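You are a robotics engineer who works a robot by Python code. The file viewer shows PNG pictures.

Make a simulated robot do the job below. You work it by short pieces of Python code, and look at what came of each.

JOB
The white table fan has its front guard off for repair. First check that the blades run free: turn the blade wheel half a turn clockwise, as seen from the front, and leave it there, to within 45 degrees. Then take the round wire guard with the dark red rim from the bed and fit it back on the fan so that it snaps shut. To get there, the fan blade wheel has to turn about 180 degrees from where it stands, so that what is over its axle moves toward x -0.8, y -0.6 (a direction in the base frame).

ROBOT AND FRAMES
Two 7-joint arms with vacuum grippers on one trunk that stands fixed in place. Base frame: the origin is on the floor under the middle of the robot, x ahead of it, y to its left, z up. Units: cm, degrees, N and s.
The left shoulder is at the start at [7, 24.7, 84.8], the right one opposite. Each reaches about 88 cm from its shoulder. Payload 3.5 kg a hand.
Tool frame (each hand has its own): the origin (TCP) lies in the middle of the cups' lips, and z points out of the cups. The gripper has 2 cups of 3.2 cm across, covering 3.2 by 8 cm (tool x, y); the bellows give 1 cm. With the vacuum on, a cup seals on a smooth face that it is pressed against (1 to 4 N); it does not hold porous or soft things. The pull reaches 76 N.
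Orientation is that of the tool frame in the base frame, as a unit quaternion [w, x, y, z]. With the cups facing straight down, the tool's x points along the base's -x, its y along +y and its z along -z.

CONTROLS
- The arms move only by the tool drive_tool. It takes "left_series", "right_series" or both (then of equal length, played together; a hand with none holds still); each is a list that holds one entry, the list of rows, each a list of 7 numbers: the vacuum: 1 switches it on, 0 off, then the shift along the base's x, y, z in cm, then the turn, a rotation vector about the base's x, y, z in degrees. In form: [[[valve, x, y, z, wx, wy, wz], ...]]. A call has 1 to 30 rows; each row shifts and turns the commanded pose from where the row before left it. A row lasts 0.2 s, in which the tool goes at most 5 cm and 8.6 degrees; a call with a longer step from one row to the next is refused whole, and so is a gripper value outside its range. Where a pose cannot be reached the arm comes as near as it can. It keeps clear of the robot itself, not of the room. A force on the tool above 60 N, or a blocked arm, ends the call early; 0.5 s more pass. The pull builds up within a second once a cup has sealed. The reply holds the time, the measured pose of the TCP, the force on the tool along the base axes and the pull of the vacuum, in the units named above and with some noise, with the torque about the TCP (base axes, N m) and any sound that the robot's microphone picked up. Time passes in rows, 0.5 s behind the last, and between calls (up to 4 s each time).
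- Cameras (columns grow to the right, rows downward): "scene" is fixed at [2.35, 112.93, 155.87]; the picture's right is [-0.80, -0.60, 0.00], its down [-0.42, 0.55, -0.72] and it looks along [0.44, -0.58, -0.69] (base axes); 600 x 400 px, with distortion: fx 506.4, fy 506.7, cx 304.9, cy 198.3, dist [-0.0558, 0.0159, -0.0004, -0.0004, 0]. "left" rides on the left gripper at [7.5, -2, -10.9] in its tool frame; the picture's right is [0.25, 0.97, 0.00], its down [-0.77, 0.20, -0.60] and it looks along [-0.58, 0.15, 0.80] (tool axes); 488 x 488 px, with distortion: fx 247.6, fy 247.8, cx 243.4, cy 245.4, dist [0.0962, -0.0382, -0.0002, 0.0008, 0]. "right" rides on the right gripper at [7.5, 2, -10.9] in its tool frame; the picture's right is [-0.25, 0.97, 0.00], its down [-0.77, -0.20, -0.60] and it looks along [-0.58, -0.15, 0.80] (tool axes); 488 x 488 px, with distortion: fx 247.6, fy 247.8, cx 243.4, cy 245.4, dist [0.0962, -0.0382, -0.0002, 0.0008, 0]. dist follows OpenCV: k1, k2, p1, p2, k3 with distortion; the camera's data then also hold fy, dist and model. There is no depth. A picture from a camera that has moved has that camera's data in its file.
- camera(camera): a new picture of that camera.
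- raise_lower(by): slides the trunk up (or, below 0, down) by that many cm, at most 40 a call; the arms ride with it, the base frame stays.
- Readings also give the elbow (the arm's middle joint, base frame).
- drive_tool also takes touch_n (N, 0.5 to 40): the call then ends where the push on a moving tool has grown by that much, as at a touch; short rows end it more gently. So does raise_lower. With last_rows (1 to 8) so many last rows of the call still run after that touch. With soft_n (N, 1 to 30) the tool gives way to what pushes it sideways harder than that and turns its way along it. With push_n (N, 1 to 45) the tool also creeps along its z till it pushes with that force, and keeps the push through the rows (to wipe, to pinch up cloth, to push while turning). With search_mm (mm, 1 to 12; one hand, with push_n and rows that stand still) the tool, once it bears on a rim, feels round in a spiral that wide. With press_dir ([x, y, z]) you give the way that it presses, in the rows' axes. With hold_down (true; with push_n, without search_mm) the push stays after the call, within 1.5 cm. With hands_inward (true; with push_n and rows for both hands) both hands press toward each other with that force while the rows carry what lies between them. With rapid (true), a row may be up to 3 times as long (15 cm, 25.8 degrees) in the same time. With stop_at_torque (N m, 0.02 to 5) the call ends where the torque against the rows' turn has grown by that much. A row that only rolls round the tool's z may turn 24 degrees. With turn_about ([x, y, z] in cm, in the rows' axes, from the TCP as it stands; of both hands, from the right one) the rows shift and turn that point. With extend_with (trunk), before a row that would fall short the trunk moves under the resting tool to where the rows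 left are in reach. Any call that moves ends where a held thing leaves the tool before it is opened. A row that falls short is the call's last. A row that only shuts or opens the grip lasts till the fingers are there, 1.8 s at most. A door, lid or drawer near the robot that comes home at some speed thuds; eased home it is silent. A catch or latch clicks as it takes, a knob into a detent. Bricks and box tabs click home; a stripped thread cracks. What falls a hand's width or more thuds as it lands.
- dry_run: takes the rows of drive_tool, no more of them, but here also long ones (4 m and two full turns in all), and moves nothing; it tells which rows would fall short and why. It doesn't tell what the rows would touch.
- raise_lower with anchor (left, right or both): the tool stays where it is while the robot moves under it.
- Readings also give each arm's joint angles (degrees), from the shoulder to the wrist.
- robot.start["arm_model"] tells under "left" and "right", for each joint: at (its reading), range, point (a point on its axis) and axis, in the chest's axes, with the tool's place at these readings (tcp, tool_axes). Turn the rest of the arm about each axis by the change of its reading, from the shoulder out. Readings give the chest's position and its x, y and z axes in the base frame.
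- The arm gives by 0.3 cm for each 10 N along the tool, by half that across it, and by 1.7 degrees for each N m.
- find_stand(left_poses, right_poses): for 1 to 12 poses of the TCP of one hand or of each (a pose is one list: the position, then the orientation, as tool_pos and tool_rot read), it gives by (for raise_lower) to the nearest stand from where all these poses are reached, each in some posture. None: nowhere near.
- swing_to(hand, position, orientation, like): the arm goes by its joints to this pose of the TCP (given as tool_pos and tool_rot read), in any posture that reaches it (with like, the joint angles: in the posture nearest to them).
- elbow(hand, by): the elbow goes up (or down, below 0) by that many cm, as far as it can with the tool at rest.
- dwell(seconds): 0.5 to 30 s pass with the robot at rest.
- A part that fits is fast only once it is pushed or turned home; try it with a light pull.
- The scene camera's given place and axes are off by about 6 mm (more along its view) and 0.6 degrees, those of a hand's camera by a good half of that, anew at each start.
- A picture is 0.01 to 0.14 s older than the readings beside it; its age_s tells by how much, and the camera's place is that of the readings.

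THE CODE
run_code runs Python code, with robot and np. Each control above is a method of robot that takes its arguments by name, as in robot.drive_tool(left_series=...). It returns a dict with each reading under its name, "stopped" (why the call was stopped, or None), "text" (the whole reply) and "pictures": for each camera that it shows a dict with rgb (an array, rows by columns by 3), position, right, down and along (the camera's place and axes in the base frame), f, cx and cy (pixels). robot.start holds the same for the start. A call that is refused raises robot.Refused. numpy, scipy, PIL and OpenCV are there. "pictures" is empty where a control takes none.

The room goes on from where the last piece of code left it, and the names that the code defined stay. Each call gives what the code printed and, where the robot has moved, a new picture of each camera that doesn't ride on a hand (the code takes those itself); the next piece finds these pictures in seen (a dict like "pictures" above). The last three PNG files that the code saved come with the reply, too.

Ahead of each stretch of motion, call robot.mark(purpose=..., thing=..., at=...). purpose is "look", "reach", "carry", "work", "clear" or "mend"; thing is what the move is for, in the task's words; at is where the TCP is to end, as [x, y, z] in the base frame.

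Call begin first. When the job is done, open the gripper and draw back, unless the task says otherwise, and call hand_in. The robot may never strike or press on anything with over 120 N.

Request:
begin()

```text
The code runs in /workdir/runs/start0.
time_s: 0.0
left_tool_pos: [42.79, 45.01, 84.96]
left_tool_rot: [0.0, 0.0, 1.0, -0.001]
left_ft_force: [-0.6, -0.1, -0.8]
left_ft_torque: [-0.02, -0.02, 0.03]
left_pull: 0.0
left_joint angles: [152.3, -8.2, -57.8, 105.8, -50.8, -53.5, -8.9]
left_elbow: [25.18, 22.33, 115.68]
right_tool_pos: [48.07, 6.49, 81.59]
right_tool_rot: [0.0, 0.001, 1.0, 0.0]
right_ft_force: [-0.7, 0.4, 0.6]
right_ft_torque: [0.0, 0.01, -0.01]
right_pull: 0.0
right_joint angles: [137.8, -8.4, 64.4, 80.6, 64.6, -51.8, 0.0]
right_elbow: [31.45, -16.78, 109.87]
trunk travel left (down, up): [-34.4, 49.6]
chest position: [0.02, 0.04, 84.82]
chest axes: [[1.0, -0.0002, -0.0001], [0.0002, 1.0, -0.0001], [0.0001, 0.0001, 1.0]]
at 0 s; pictures: scene
```

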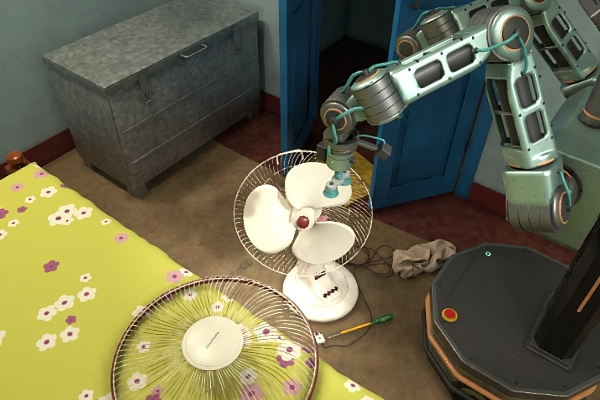

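```python
from PIL import Image
import cv2
print(robot.start.keys())
print(robot.start['arm_model'])
P={}
for c in ['scene','left','right']:
    r=robot.camera(camera=c)
    p=r['pictures'][c]; P[c]=p
    print({k:v for k,v in p.items() if k!='rgb'})
    im=Image.fromarray(p['rgb']); im=im.resize((im.width*2,im.height*2),Image.LANCZOS); im.save(c+'0.png')
```

```text
dict_keys(['stopped', 'text', 'time_s', 'left_tool_pos', 'left_tool_rot', 'left_ft_force', 'left_ft_torque', 'left_pull', 'left_joint angles', 'left_elbow', 'right_tool_pos', 'right_tool_rot', 'right_ft_force', 'right_ft_torque', 'right_pull', 'right_joint angles', 'right_elbow', 'trunk travel left (down, up)', 'chest position', 'chest axes', 'pictures', 'arm_model'])
{'left': {'at': [152.27, -8.16, -57.81, 105.84, -50.82, -53.53, -8.94], 'range': [[-66.0, 170.0], [-23.0, 147.0], [-147.0, 147.0], [2.0, 144.0], [-84.0, 84.0], [-115.0, 115.0], [-172.0, 172.0]], 'point': [[6.99, 17.41, 0.01], [6.99, 24.66, 0.01], [11.92, 23.14, 9.4], [25.08, 22.19, 30.87], [36.68, 44.1, 23.76], [42.85, 45.07, 19.15], [42.85, 45.08, 13.65]], 'axis': [[0.0, -1.0, -0.0001], [-0.8852, -0.0001, 0.4652], [-0.4605, 0.142, -0.8762], [-0.7139, 0.5273, 0.4607], [0.587, 0.0921, 0.8043], [0.1552, -0.9879, -0.0001], [-0.0001, -0.0001, 1.0]], 'slides': [False, False, False, False, False, False, False], 'tcp': [42.85, 45.08, 0.15], 'tool_axes': [[-1.0, 0.0002, -0.0001], [0.0002, 1.0, 0.0001], [0.0001, 0.0001, -1.0]]}, 'right': {'at': [137.75, -8.43, 64.39, 80.63, 64.63, -51.78, 0.03], 'range': [[-66.0, 170.0], [-23.0, 147.0], [-147.0, 147.0], [2.0, 144.0], [-84.0, 84.0], [-115.0, 115.0], [-172.0, 172.0]], 'point': [[6.99, -17.43, 0.01], [6.99, -24.68, 0.0], [14.11, -23.11, 7.85], [31.46, -16.68, 24.96], [41.99, 6.47, 20.64], [48.1, 6.48, 15.84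], [48.1, 6.48, 10.34]], 'axis': [[0.0, -1.0, -0.0001], [0.7403, 0.0001, -0.6722], [0.665, 0.1465, 0.7324], [-0.7102, 0.4276, 0.5593], [-0.6185, 0.0006, -0.7858], [0.0004, -1.0, -0.0011], [0.0003, 0.0011, -1.0]], 'slides': [False, False, False, False, False, False, False], 'tcp': [48.11, 6.5, -3.16], 'tool_axes': [[-1.0, 0.0001, -0.0003], [0.0001, 1.0, 0.0011], [0.0003, 0.0011, -1.0]]}}
{'position': array([  2.35, 112.93, 155.87]), 'right': array([-0.7974, -0.6035,  0.    ]), 'down': array([-0.4158,  0.5494, -0.7248]), 'along': array([ 0.4374, -0.5779, -0.689 ]), 'f': 506.4, 'cx': 304.9, 'cy': 198.3, 'fy': 506.7, 'dist': array([-0.0558,  0.0159, -0.0004, -0.0004,  0.    ]), 'model': 'radial', 'age_s': 0.029}
{'position': array([35.41, 43.14, 95.66]), 'right': array([-0.2516,  0.9678, -0.0017]), 'down': array([0.7711, 0.2015, 0.604 ]), 'along': array([ 0.5849,  0.1507, -0.797 ]), 'f': 247.6, 'cx': 243.4, 'cy': 245.4, 'fy': 247.8, 'dist': array([ 0.0962, -0.0382, -0.0002,  0.0008,  0.    ]), 'model': 'radial', 'age_s': 0.048}
{'position': array([40.62,  8.48, 92.51]), 'right': array([2.535e-01, 9.673e-01, 5.000e-04]), 'down': array([ 0.7694, -0.2019,  0.6061]), 'along': array([ 0.5863, -0.1532, -0.7955]), 'f': 247.6, 'cx': 243.4, 'cy': 245.4, 'fy': 247.8, 'dist': array([ 0.0962, -0.0382, -0.0002,  0.0008,  0.    ]), 'model': 'radial', 'age_s': 0.05}
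at 0 s; pictures: scene0.png, left0.png, right0.png
```

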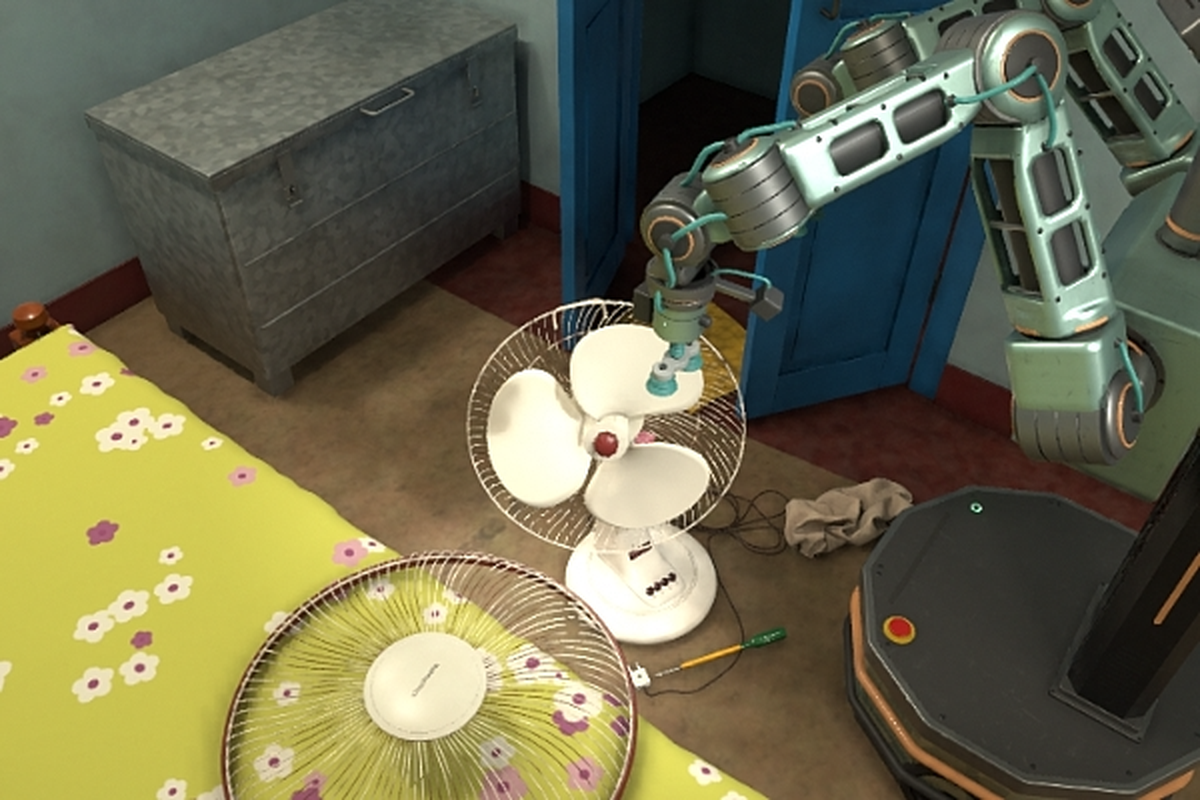

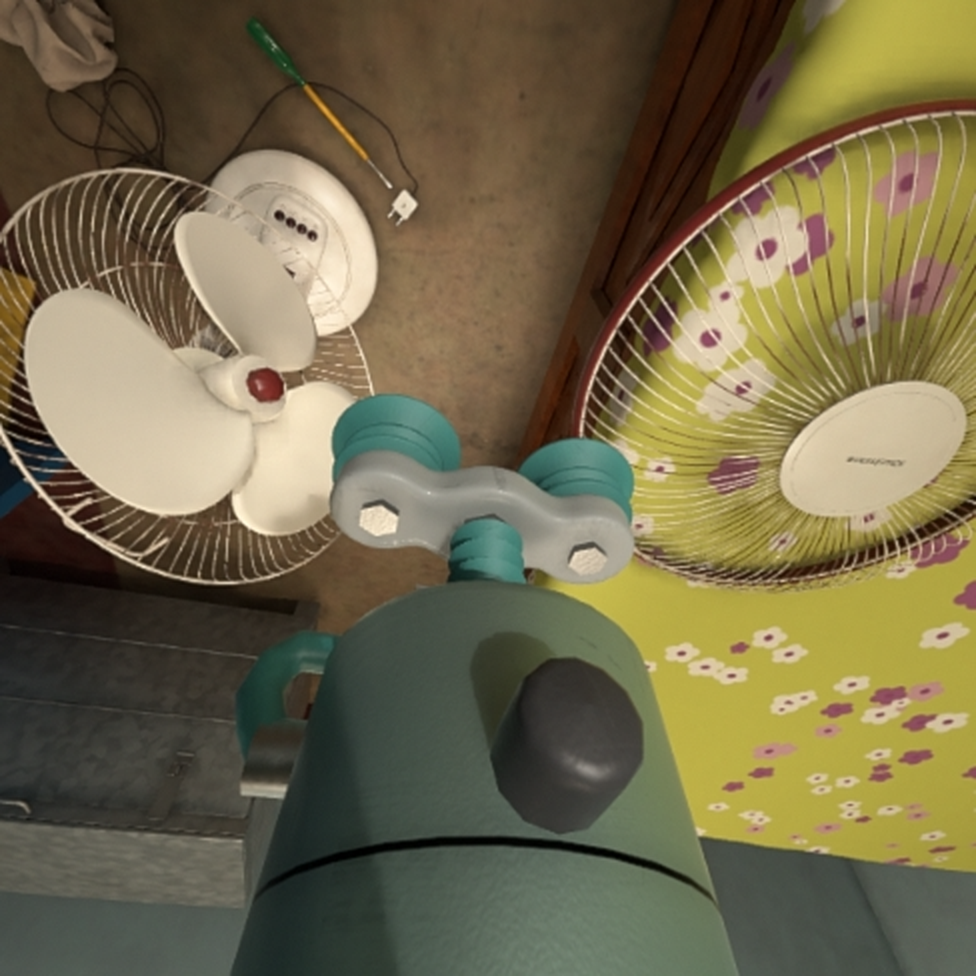

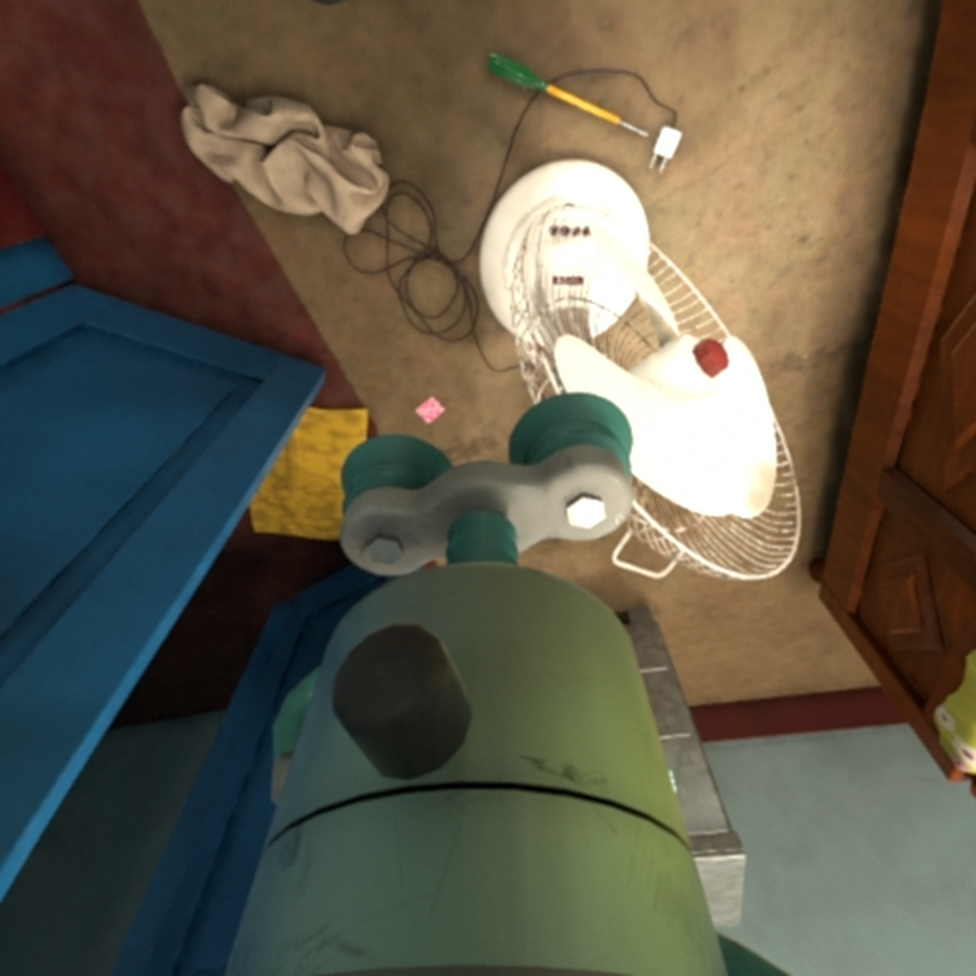

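```python
from scipy.spatial.transform import Rotation as Rot
from scipy.optimize import least_squares
np.set_printoptions(precision=3,suppress=True)
def K(p): return np.array([[p['f'],0,p['cx']],[0,p['fy'],p['cy']],[0,0,1.]])
def RM(p): return np.array([p['right'],p['down'],p['along']])
def ray(p,uv):
    x=cv2.undistortPoints(np.array(uv,float).reshape(-1,1,2),K(p),np.array(p['dist'],float)).reshape(-1,2)
    d=np.c_[x,np.ones(len(x))]@RM(p); d/=np.linalg.norm(d,axis=1)[:,None]
    return d if len(d)>1 else d[0]
def proj(p,X):
    X=np.atleast_2d(X).astype(float); c=(X-p['position'])@RM(p).T
    u,_=cv2.projectPoints(c,np.zeros(3),np.zeros(3),K(p),np.array(p['dist'],float)); return u.reshape(-1,2)
def tri(obs):
    A=np.zeros((3,3));b=np.zeros(3)
    for p,uv in obs:
        d=ray(p,uv);M=np.eye(3)-np.outer(d,d);A+=M;b+=M@p['position']
    X=np.linalg.solve(A,b)
    return X,[np.round(proj(p,X)[0]-uv,1) for p,uv in obs]
from PIL import ImageDraw
def crop(p,box,s,name,pts=None,grid=20):
    x0,y0,x1,y1=box
    im=Image.fromarray(p['rgb']).crop(box).resize(((x1-x0)*s,(y1-y0)*s),Image.BICUBIC)
    d=ImageDraw.Draw(im)
    if grid:
        for x in range((x0//grid+1)*grid,x1,grid): d.line([((x-x0+.5)*s,0),((x-x0+.5)*s,8)],fill=(0,255,255)); d.text(((x-x0+.5)*s+2,8),str(x),fill=(0,255,255))
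        for y in range((y0//grid+1)*grid,y1,grid): d.line([(0,(y-y0+.5)*s),(8,(y-y0+.5)*s)],fill=(0,255,255)); d.text((10,(y-y0+.5)*s-4),str(y),fill=(0,255,255))
    if pts is not None:
        for k,q in enumerate(pts):
            col=[(255,0,0),(0,0,255),(0,200,0),(255,0,255),(0,255,255)][k%5]
            for u,v in np.atleast_2d(q):
                X,Y=(u-x0+.5)*s,(v-y0+.5)*s; d.ellipse([X-1.5,Y-1.5,X+1.5,Y+1.5],fill=col)
    im.save(name)
crop(P['scene'],(220,135,400,335),5,'a.png')
crop(P['left'],(0,60,210,310),5,'b.png')
crop(P['right'],(220,60,420,310),5,'c.png')
print(tri([(P['scene'],(302.5,221.5)),(P['left'],(132.5,192)),(P['right'],(355,178))]))
print(tri([(P['scene'],(212.5,342.5)),(P['left'],(436,224))]))
print(tri([(P['scene'],(319.5,337.5)),(P['left'],(202,102)),(P['right'],(333.5,70.5))]))
```

```text
(array([67.506, 25.55 , 41.646]), [array([4.9, 1.5]), array([4.4, 4.7]), array([-1.5,  3.1])])
(array([50.763, 79.849, 59.872]), [array([4.3, 3.7]), array([-2.2,  7.1])])
(array([53.295, 33.596, -1.619]), [array([6.1, 1.8]), array([1.6, 5.6]), array([0.4, 2.3])])
at 0 s; pictures: a.png, b.png, c.png
```

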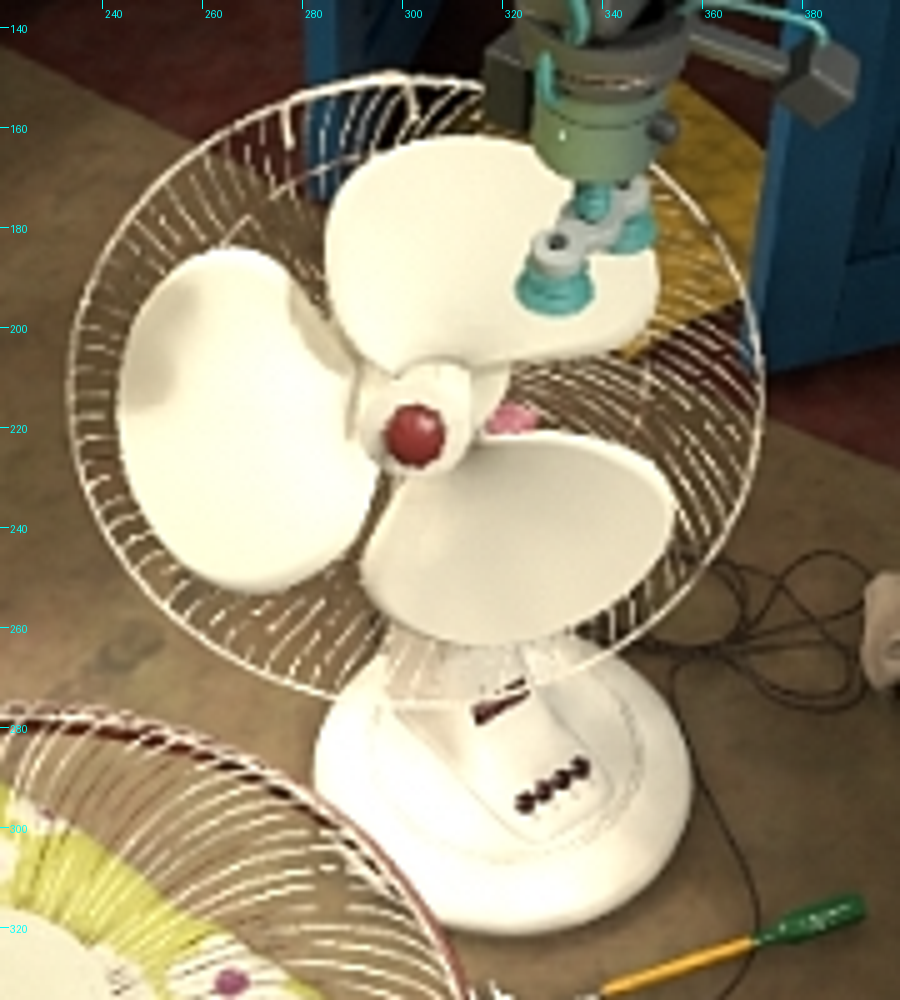

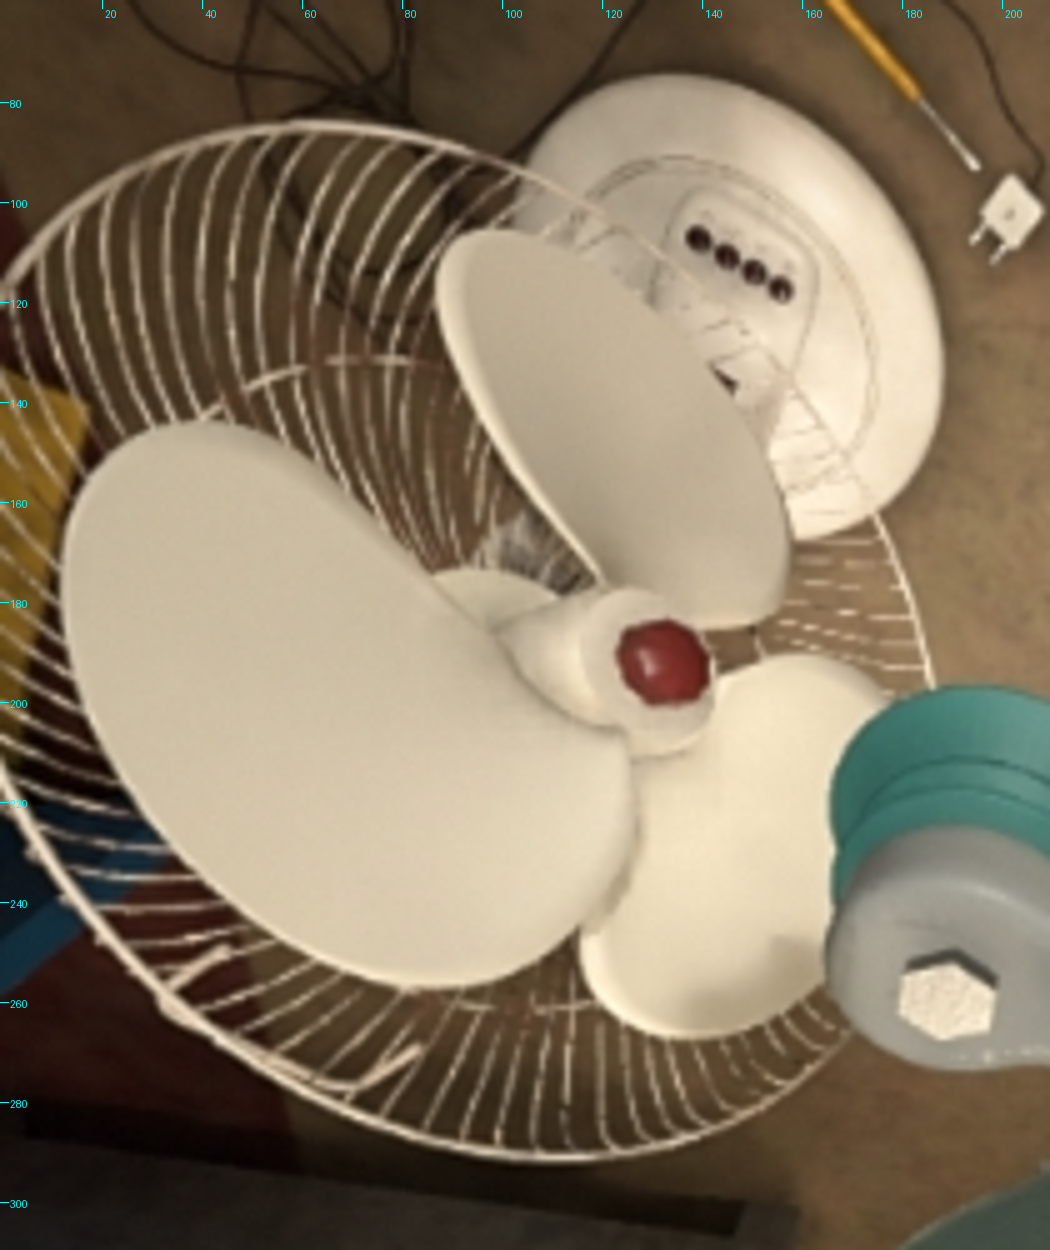

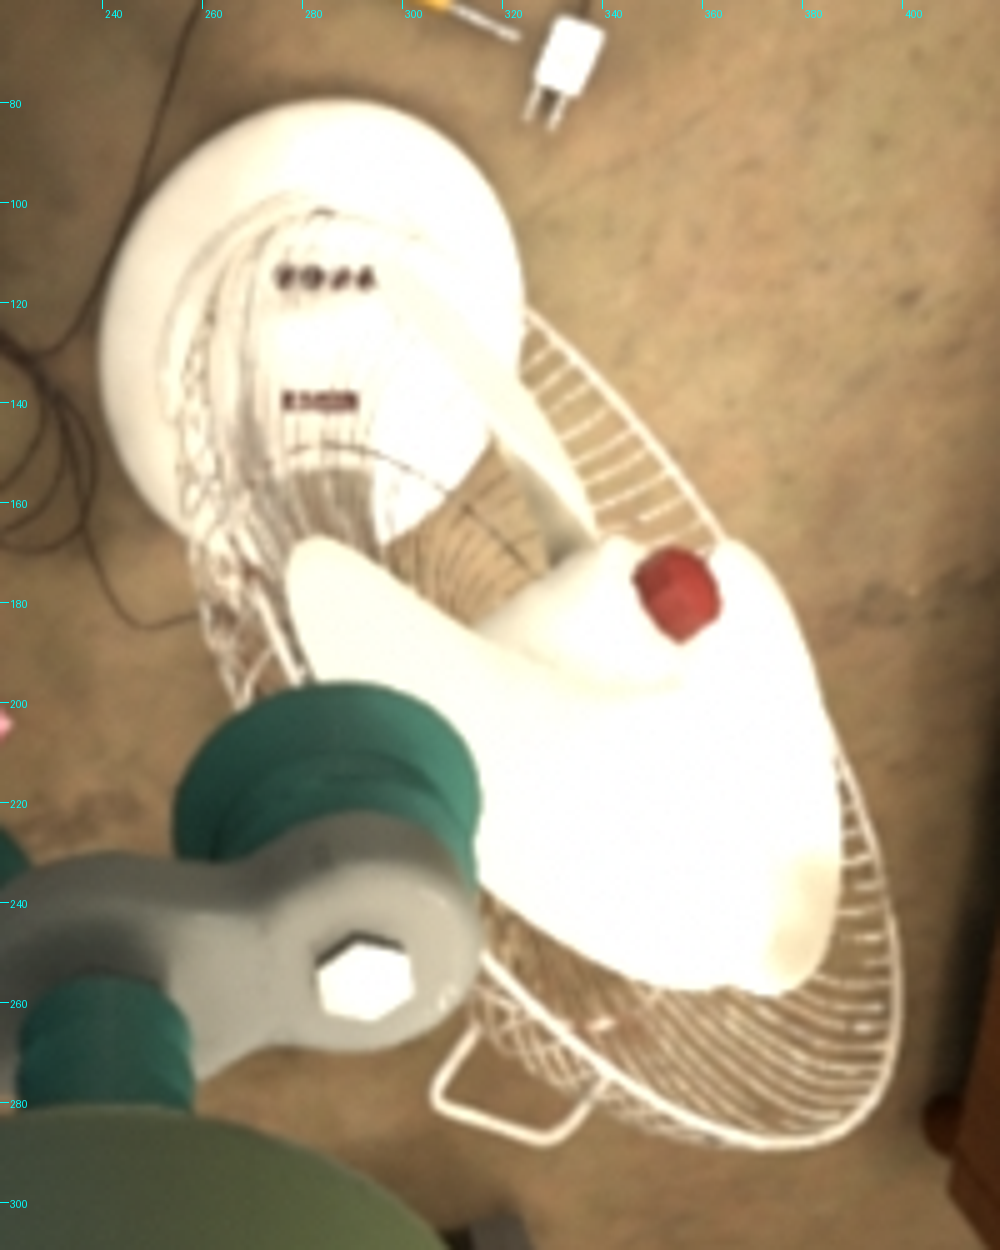

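```python
def snap(c,n=4):
    ps=[robot.camera(camera=c)['pictures'][c] for _ in range(n)]
    p=dict(ps[-1]); p['rgb']=np.mean([q['rgb'].astype(float) for q in ps],0).round().astype(np.uint8)
    for k in ['position','right','down','along']: p[k]=np.mean([q[k] for q in ps],0)
    return p
P={c:snap(c) for c in ['scene','left','right']}
for c in P: print({k:v for k,v in P[c].items() if k in('position','right','down','along')})
crop(P['scene'],(300,270,420,360),9,'a.png',grid=10)
crop(P['left'],(110,0,230,130),8,'b.png',grid=10)
crop(P['right'],(230,10,360,130),8,'c.png',grid=10)
print(robot.camera(camera='left')['text'])
```

```text
{'position': array([  2.35, 112.93, 155.87]), 'right': array([-0.797, -0.604,  0.   ]), 'down': array([-0.416,  0.549, -0.725]), 'along': array([ 0.437, -0.578, -0.689])}
{'position': array([35.41, 43.14, 95.66]), 'right': array([-0.252,  0.968, -0.002]), 'down': array([0.771, 0.202, 0.604]), 'along': array([ 0.585,  0.151, -0.797])}
{'position': array([40.62,  8.48, 92.51]), 'right': array([0.254, 0.967, 0.001]), 'down': array([ 0.769, -0.202,  0.606]), 'along': array([ 0.586, -0.153, -0.795])}
taken
at 0 s; pictures: a.png, b.png, c.png
```

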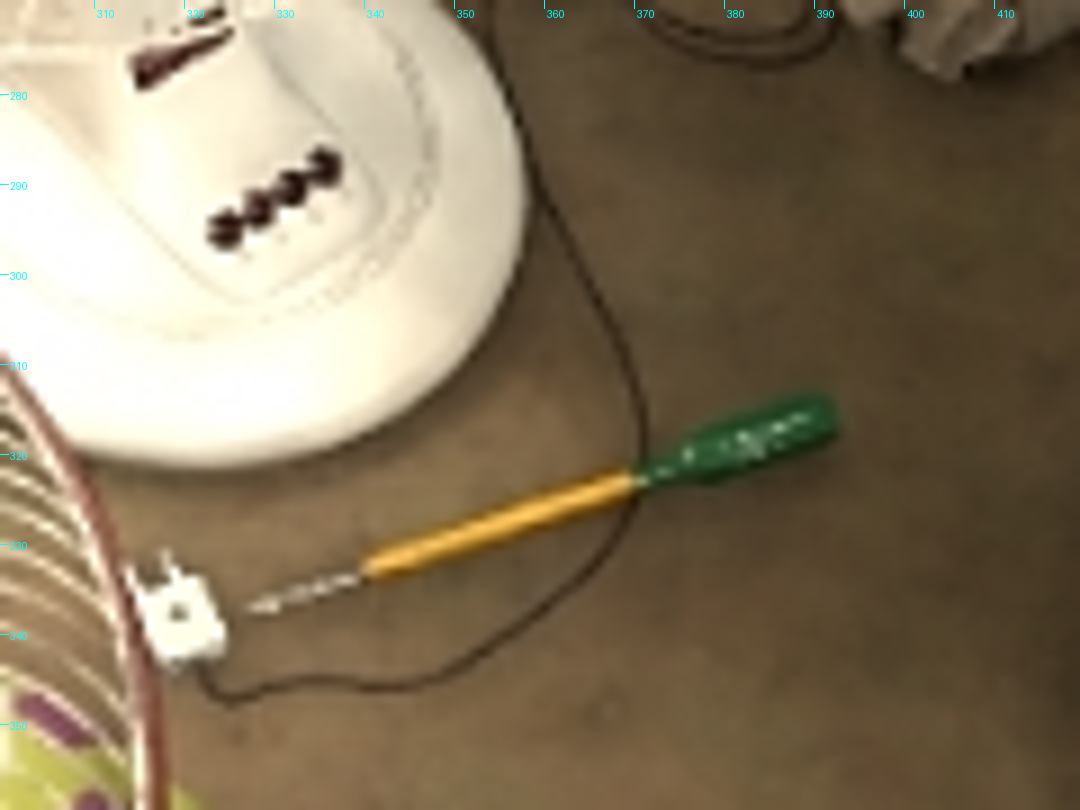

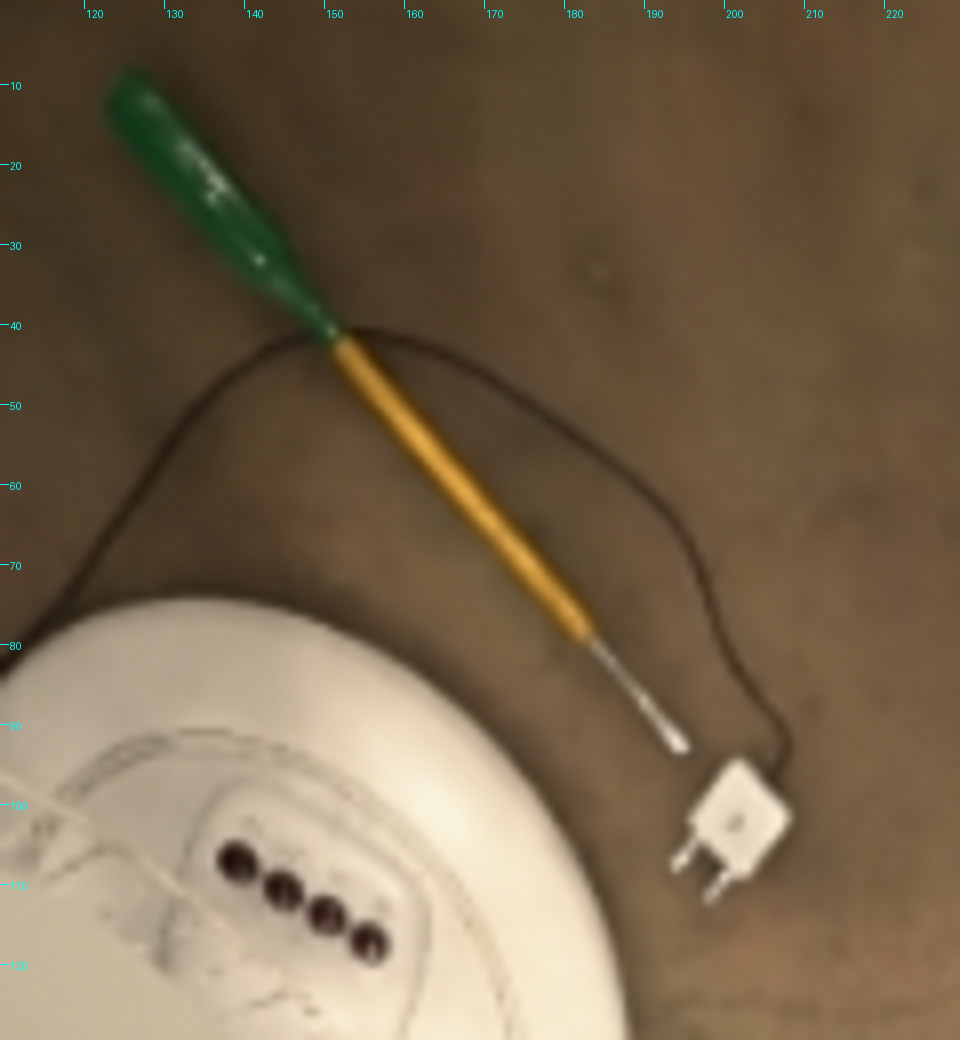

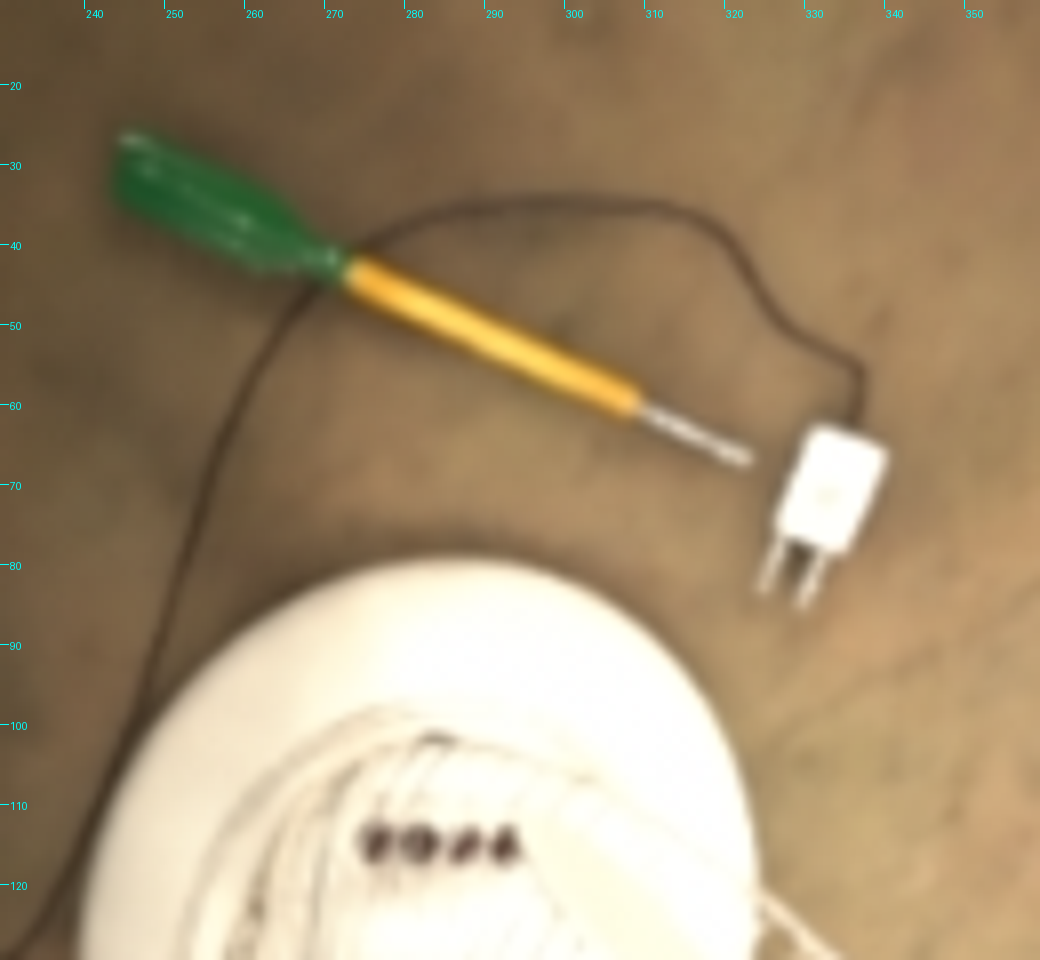

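```python
crop(P['scene'],(100,260,340,400),5,'a.png',grid=10)
crop(P['left'],(278,30,488,310),4,'b.png',grid=10)
crop(P['scene'],(305,115,400,210),10,'c.png',grid=10,pts=[proj(P['scene'],[[42.79,45.01,84.96]]),proj(P['scene'],[[42.79+1.6*np.cos(a),45.01+s*2.4+1.6*np.sin(a),84.96] for a in np.arange(0,6.28,.3) for s in (-1,1)])])
```

```text
at 0 s; pictures: a.png, b.png, c.png
```

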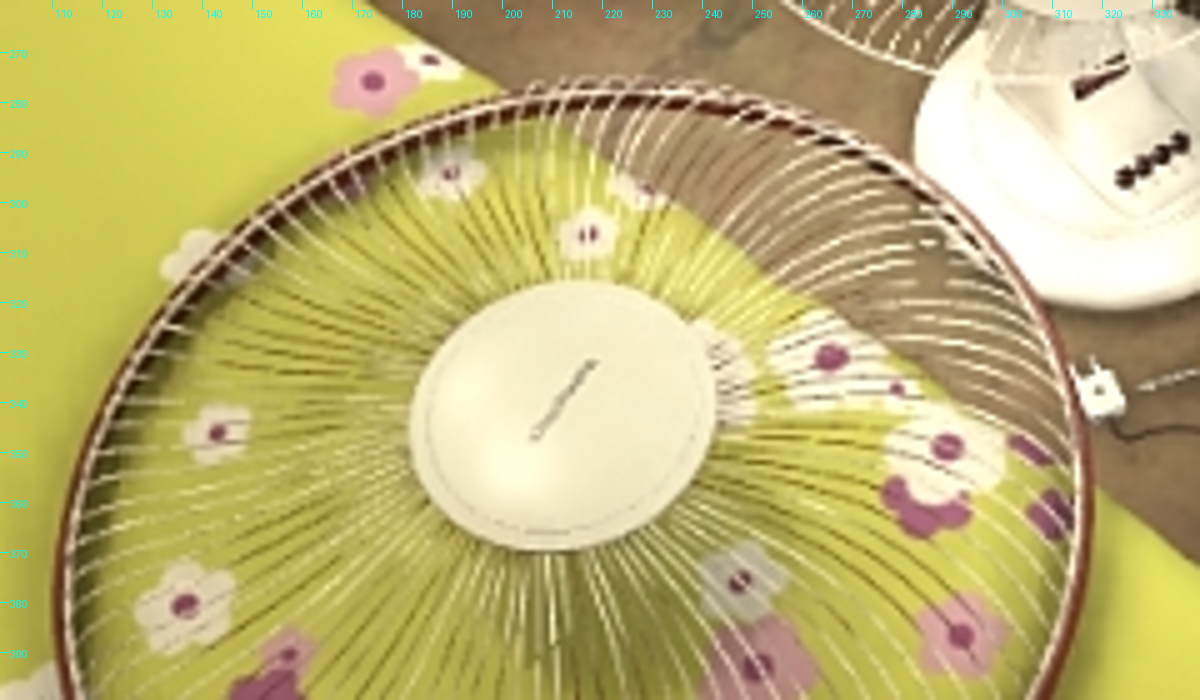

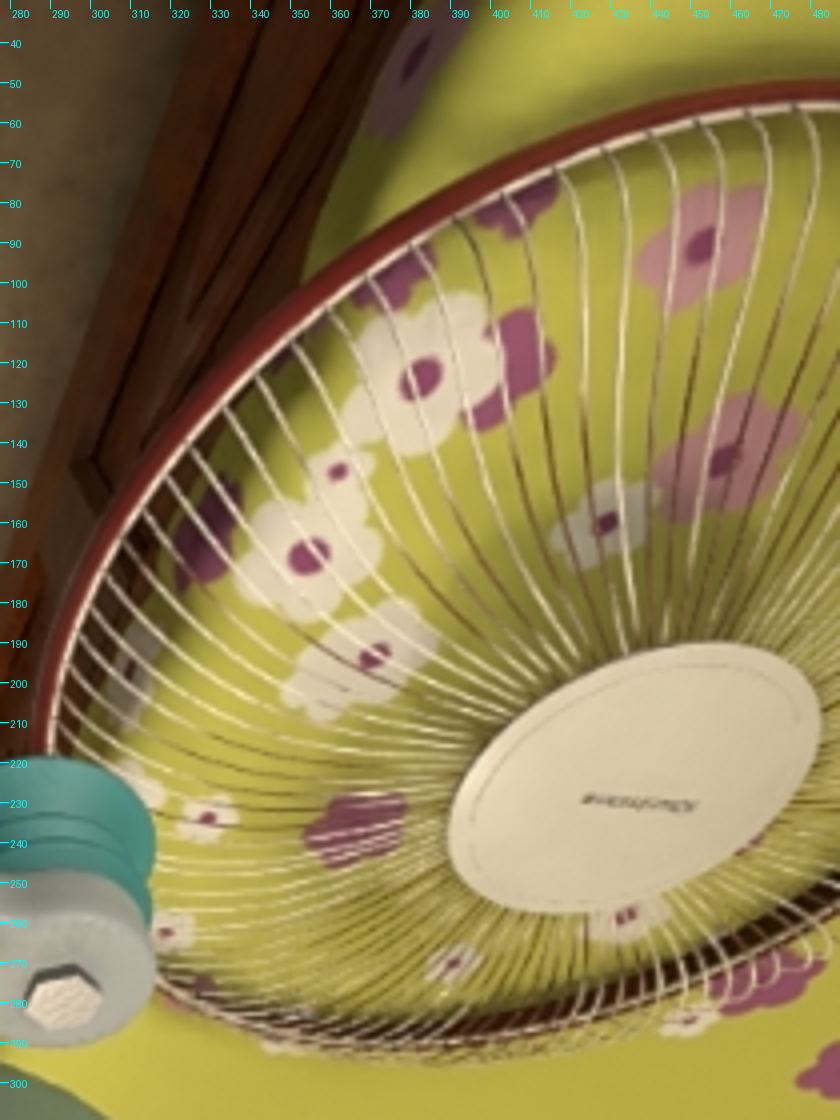

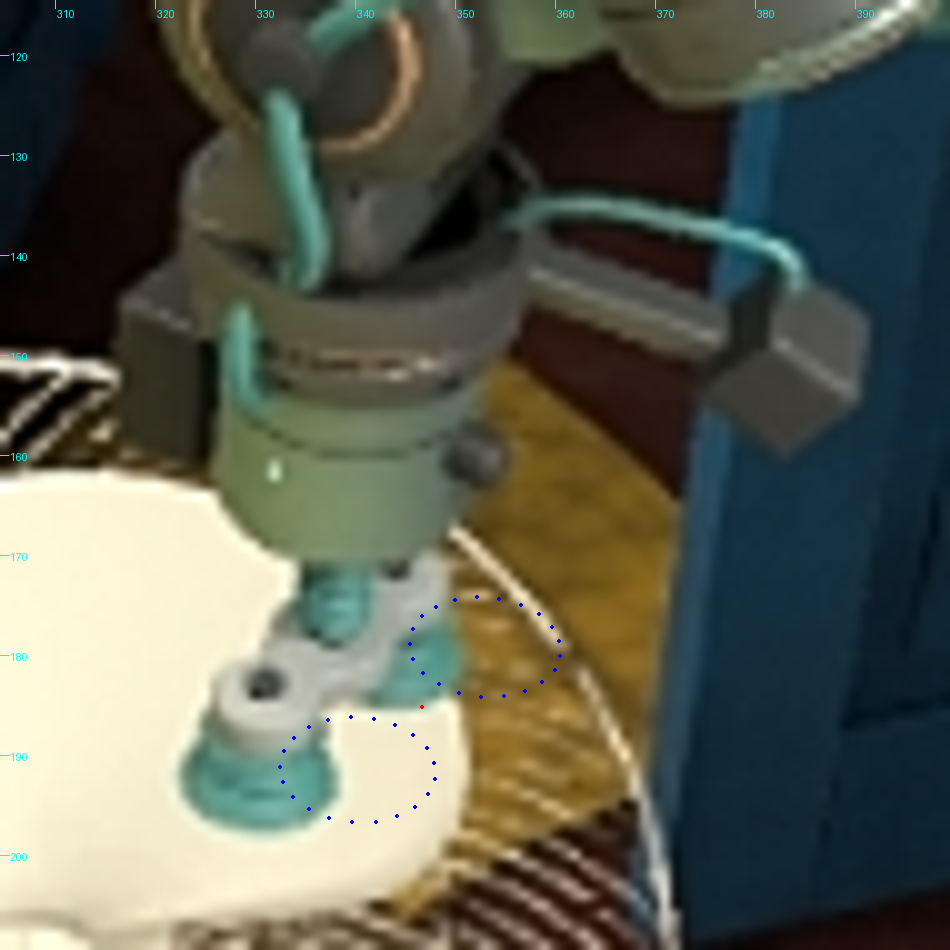

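```python
def q2R(q): return Rot.from_quat([q[1],q[2],q[3],q[0]]).as_matrix()
def R2q(R):
    x,y,z,w=Rot.from_matrix(R).as_quat(); return [w,x,y,z]
S=robot.start
def cups(pos,R,n=24): return np.array([np.array(pos)+R@np.array([1.6*np.cos(a),s*2.4+1.6*np.sin(a),0]) for s in (-1,1) for a in np.linspace(0,2*np.pi,n,endpoint=False)])
crop(P['left'],(150,180,330,300),6,'a.png',grid=10,pts=[proj(P['left'],cups(S['left_tool_pos'],q2R(S['left_tool_rot'])))])
crop(P['right'],(150,180,330,300),6,'b.png',grid=10,pts=[proj(P['right'],cups(S['right_tool_pos'],q2R(S['right_tool_rot'])))])
a=Image.open('a.png');b=Image.open('b.png');c=Image.new('RGB',(a.width,a.height*2));c.paste(a,(0,0));c.paste(b,(0,a.height));c.save('a.png')
crop(P['scene'],(0,140,200,380),5,'b.png',grid=10)
crop(P['left'],(310,280,488,440),6,'c.png',grid=10)
```

```text
at 0 s; pictures: a.png, b.png, c.png
```

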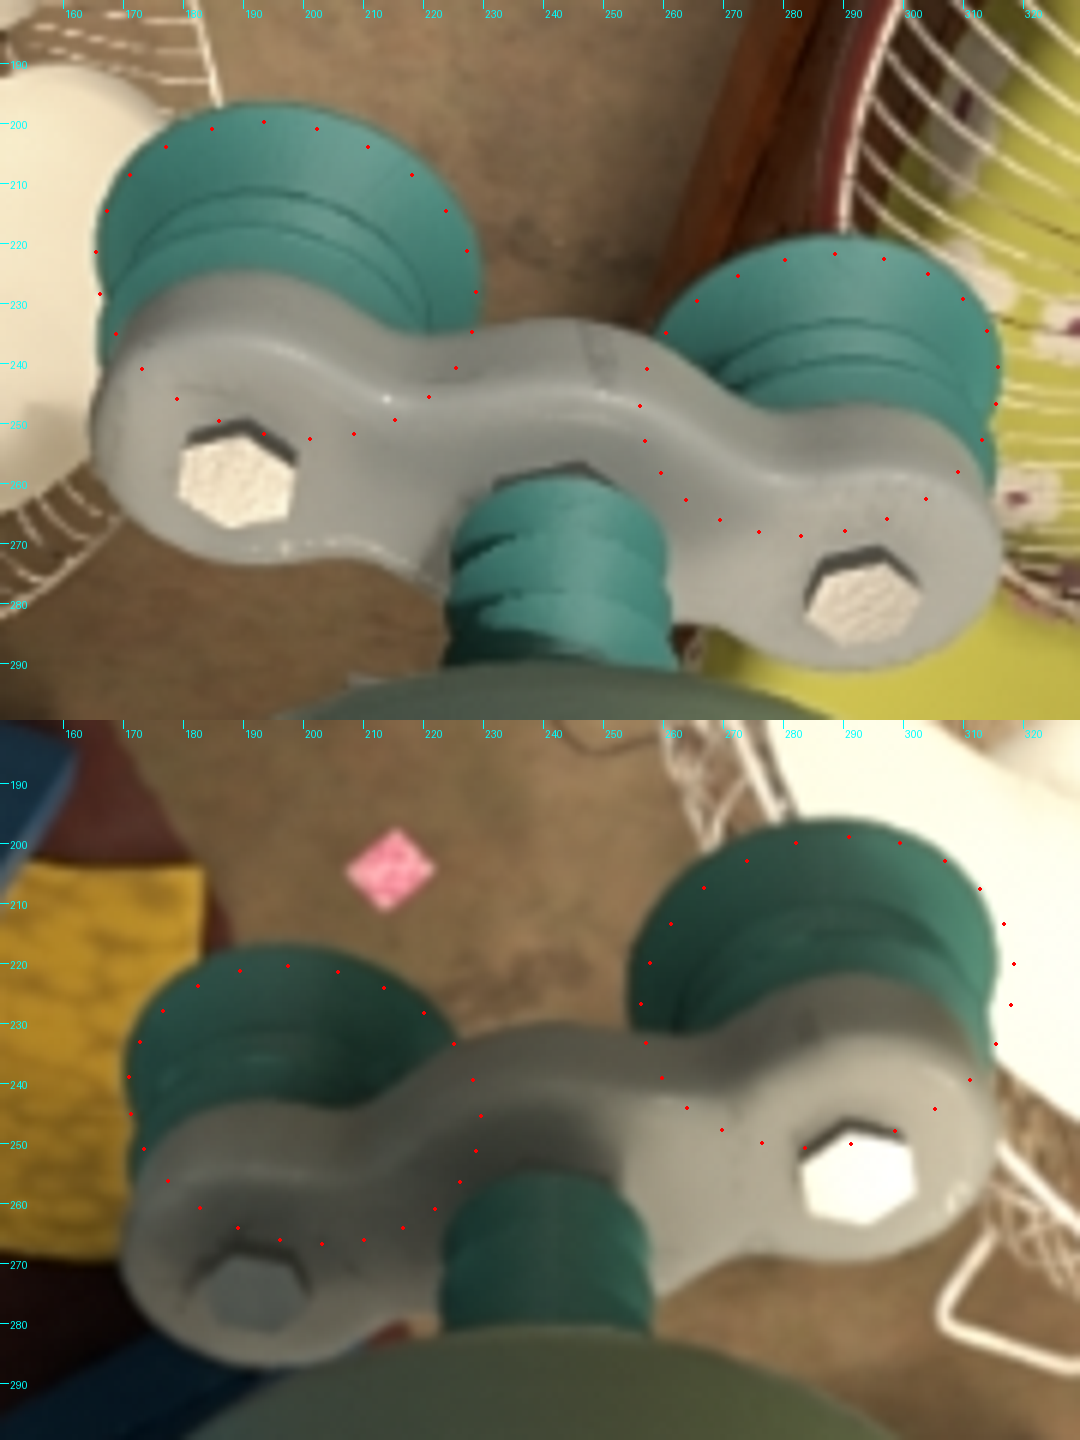

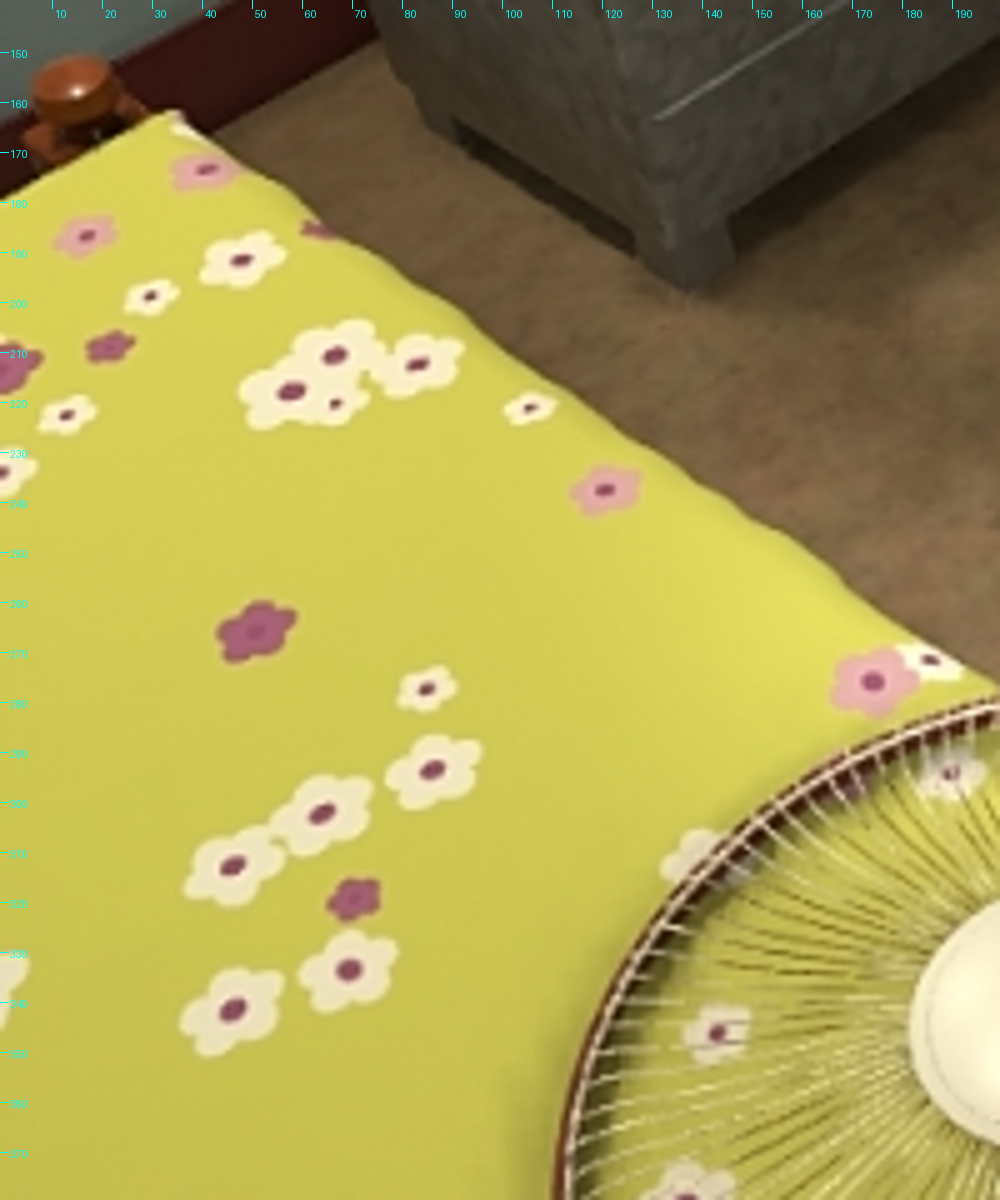

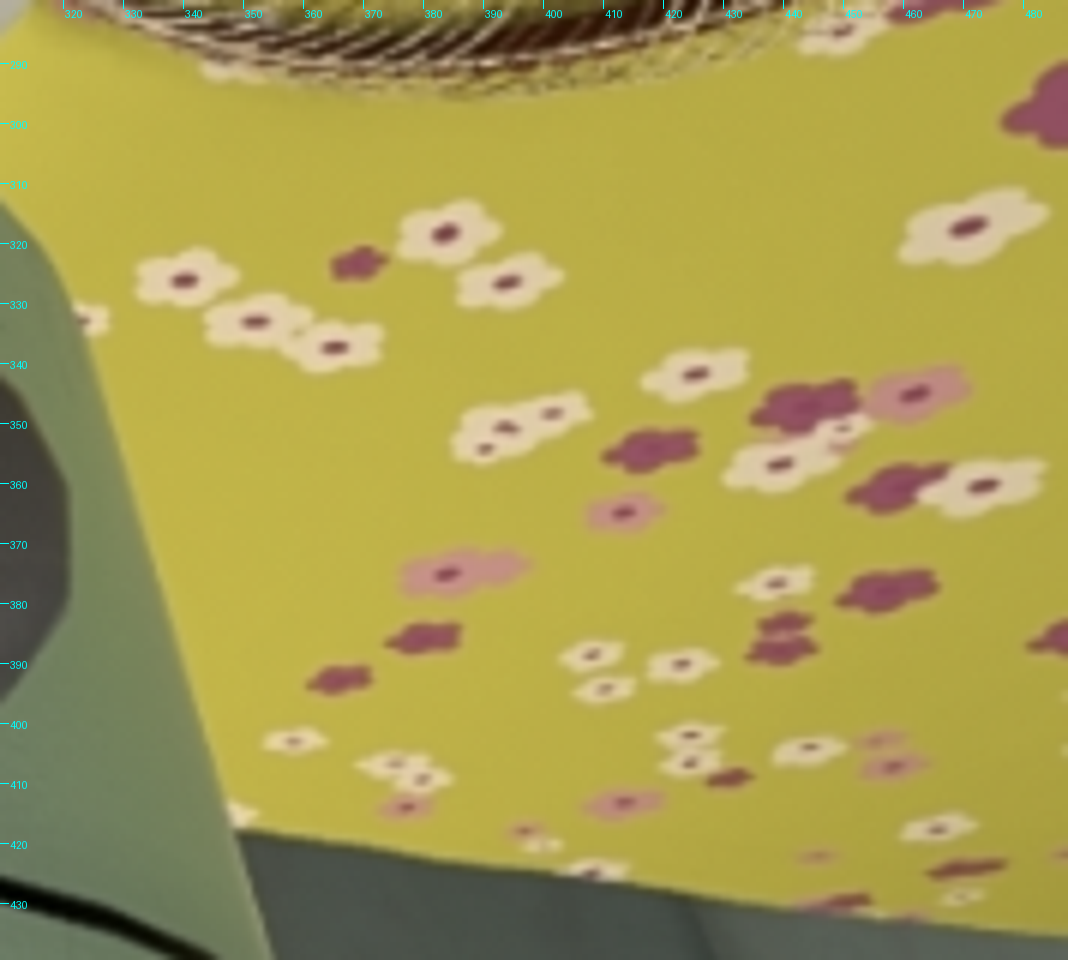

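```python
TOOL0={h:(np.array(S[h+'_tool_pos']),q2R(S[h+'_tool_rot'])) for h in ('left','right')}
def corr(p,d):
    q=dict(p); M=RM(p); q['position']=p['position']+d[:3]@M
    M2=Rot.from_rotvec(np.radians(d[3:6])).as_matrix()@M
    q['right'],q['down'],q['along']=M2; return q
V={'s0':('scene',P['scene']),'l0':('left',P['left']),'r0':('right',P['right'])}
sl=[((86,293.4),(340.3,326.1)),((64,302),(352.1,333)),((46,312.6),(365.3,337.4)),((69.3,333.4),(383.8,318.4)),((46,341.5),(394.1,326.6)),((143,346),(390.7,270.3)),((136.6,380.4),(433.8,258.4)),((189.6,294.2),(319,262.4)),((217.1,306.4),(329.4,234)),((265.8,330.8),(354.6,168.3)),((278.9,337.3),(362,147.3)),((289.1,348.8),(382.6,123.9)),((247.4,375.7),(429,160.1)),((291.7,386.6),(452.9,91)),((251.1,392.6),(458.5,144.6))]
F={'fl%d'%i:{'s0':a,'l0':b} for i,(a,b) in enumerate(sl)}
F['text']={'s0':(212.2,339.4),'l0':(437.4,230.1)}
F['sd1']={'s0':(369.8,323.2),'l0':(151.7,42.3),'r0':(273,43.2)}
F['sd2']={'s0':(340,332.8),'l0':(183,79.1),'r0':(309.2,60.2)}
F['sd3']={'s0':(327,337.3),'l0':(195,93.2),'r0':(323.3,67)}
F['plug']={'s0':(319.4,337.5),'l0':(201.5,102.2),'r0':(333,71.2)}
F['b1']={'s0':(324.6,295),'l0':(155.6,117.3),'r0':(292.6,115.1)}
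F['b4']={'s0':(335.6,288),'l0':(139.1,107.1),'r0':(276.7,114.9)}
F['cap']={'s0':(302.6,221.6),'l0':(132.3,191.9),'r0':(355.2,178.2)}
ZP={'sd3':(0.3,0.3),'plug':(1.5,0.5)}
def BA(F,V,verbose=True):
    names=list(F)
    X0=np.array([tri([(V[v][1],uv) for v,uv in F[n].items()])[0] for n in names])
    ci={'scene':0,'left':1,'right':2}
    def res(x):
        D=x[:18].reshape(3,6); zb=x[18]; X=x[19:].reshape(-1,3)
        C={v:corr(p,D[ci[c]]) for v,(c,p) in V.items()}
        r=[D[0]/[.5,.5,1,.6,.6,.6],D[1]/[.25,.25,.4,.35,.35,.35],D[2]/[.25,.25,.4,.35,.35,.35]]
        for n,Xi in zip(names,X):
            for v,uv in F[n].items(): r.append((proj(C[v],Xi)[0]-uv)/0.35)
            if n in ZP: r.append([(Xi[2]-ZP[n][0])/ZP[n][1]])
        for v,h,s,uv in [('l0','left',-1,(188.8,259.5)),('l0','left',1,(293.2,280)),('r0','right',1,(292.6,255.7)),('r0','right',-1,(191.3,274.7)),('s0','left',1,(331,182.6))]:
            t,R=TOOL0[h]; r.append((proj(C[v],t+R@[0,2.4*s,zb])[0]-uv)/(1.5 if v!='s0' else .6))
        t,R=TOOL0['left']; r.append((proj(C['s0'],t+R@[0,2.4,0])[0]-(330.4,192.1))/.6)
        return np.concatenate(r)
    o=least_squares(res,np.r_[np.zeros(18),-2.5,X0.ravel()])
    D=o.x[:18].reshape(3,6); X=o.x[19:].reshape(-1,3)
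    sd=np.sqrt(np.diag(np.linalg.inv(o.jac.T@o.jac)))
    if verbose:
        print('cost',2*o.cost,len(o.fun)-len(o.x));print(D,o.x[18]);print(sd[:18].reshape(3,6)); print(o.fun[-12:])
        for n,Xi,s in zip(names,X,sd[19:].reshape(-1,3)): print(n,Xi,s)
    return {c:D[i] for c,i in ci.items()},dict(zip(names,X))
DC,XP=BA(F,V)
C={v:corr(p,DC[c]) for v,(c,p) in V.items()}
```

```text
cost 15.06691742070697 50
[[ 0.3    0.365  0.796 -0.265 -0.998  0.384]
 [ 0.012  0.02   0.077  0.326  0.036  0.001]
 [ 0.046  0.207 -0.132 -0.335 -0.238  0.066]] -2.576804615480951
[[0.323 0.33  0.639 0.175 0.175 0.243]
 [0.062 0.106 0.17  0.21  0.197 0.186]
 [0.069 0.111 0.21  0.214 0.228 0.219]]
[-0.328 -0.027  0.243 -0.296 -0.053 -0.033  0.117  0.427 -0.137  0.248
 -0.203  0.101]
fl0 [87.767 84.665 53.067] [0.347 0.31  0.322]
fl1 [89.992 89.484 52.911] [0.364 0.334 0.334]
fl2 [90.714 93.964 53.003] [0.374 0.353 0.341]
fl3 [81.448 93.918 53.022] [0.336 0.339 0.316]
fl4 [83.817 98.473 53.06 ] [0.354 0.362 0.328]
fl5 [65.634 85.586 52.872] [0.267 0.284 0.269]
fl6 [60.19  91.959 53.006] [0.269 0.309 0.267]
fl7 [67.603 69.15  52.871] [0.242 0.216 0.259]
fl8 [59.702 67.715 53.074] [0.214 0.201 0.241]
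fl9 [46.251 65.654 52.799] [0.185 0.185 0.221]
fl10 [42.901 65.064 52.606] [0.182 0.183 0.219]
fl11 [39.11  66.078 52.849] [0.183 0.188 0.217]
fl12 [42.237 76.632 52.835] [0.208 0.235 0.225]
fl13 [33.146 72.909 53.031] [0.203 0.222 0.219]
fl14 [39.052 79.123 53.069] [0.214 0.248 0.225]
text [49.842 78.19  61.983] [0.193 0.233 0.21 ]
sd1 [41.331 17.186  0.765] [0.31  0.285 0.376]
sd2 [47.646 26.66   0.574] [0.318 0.283 0.351]
sd3 [50.366 30.644  0.177] [0.322 0.285 0.257]
plug [52.015 33.059  1.453] [0.322 0.283 0.303]
b1 [59.343 19.824  5.316] [0.316 0.278 0.365]
b4 [57.836 14.975  5.628] [0.313 0.28  0.376]
cap [65.596 25.424 43.986] [0.208 0.178 0.222]
at 0 s; pictures: none, as the robot has not moved
```

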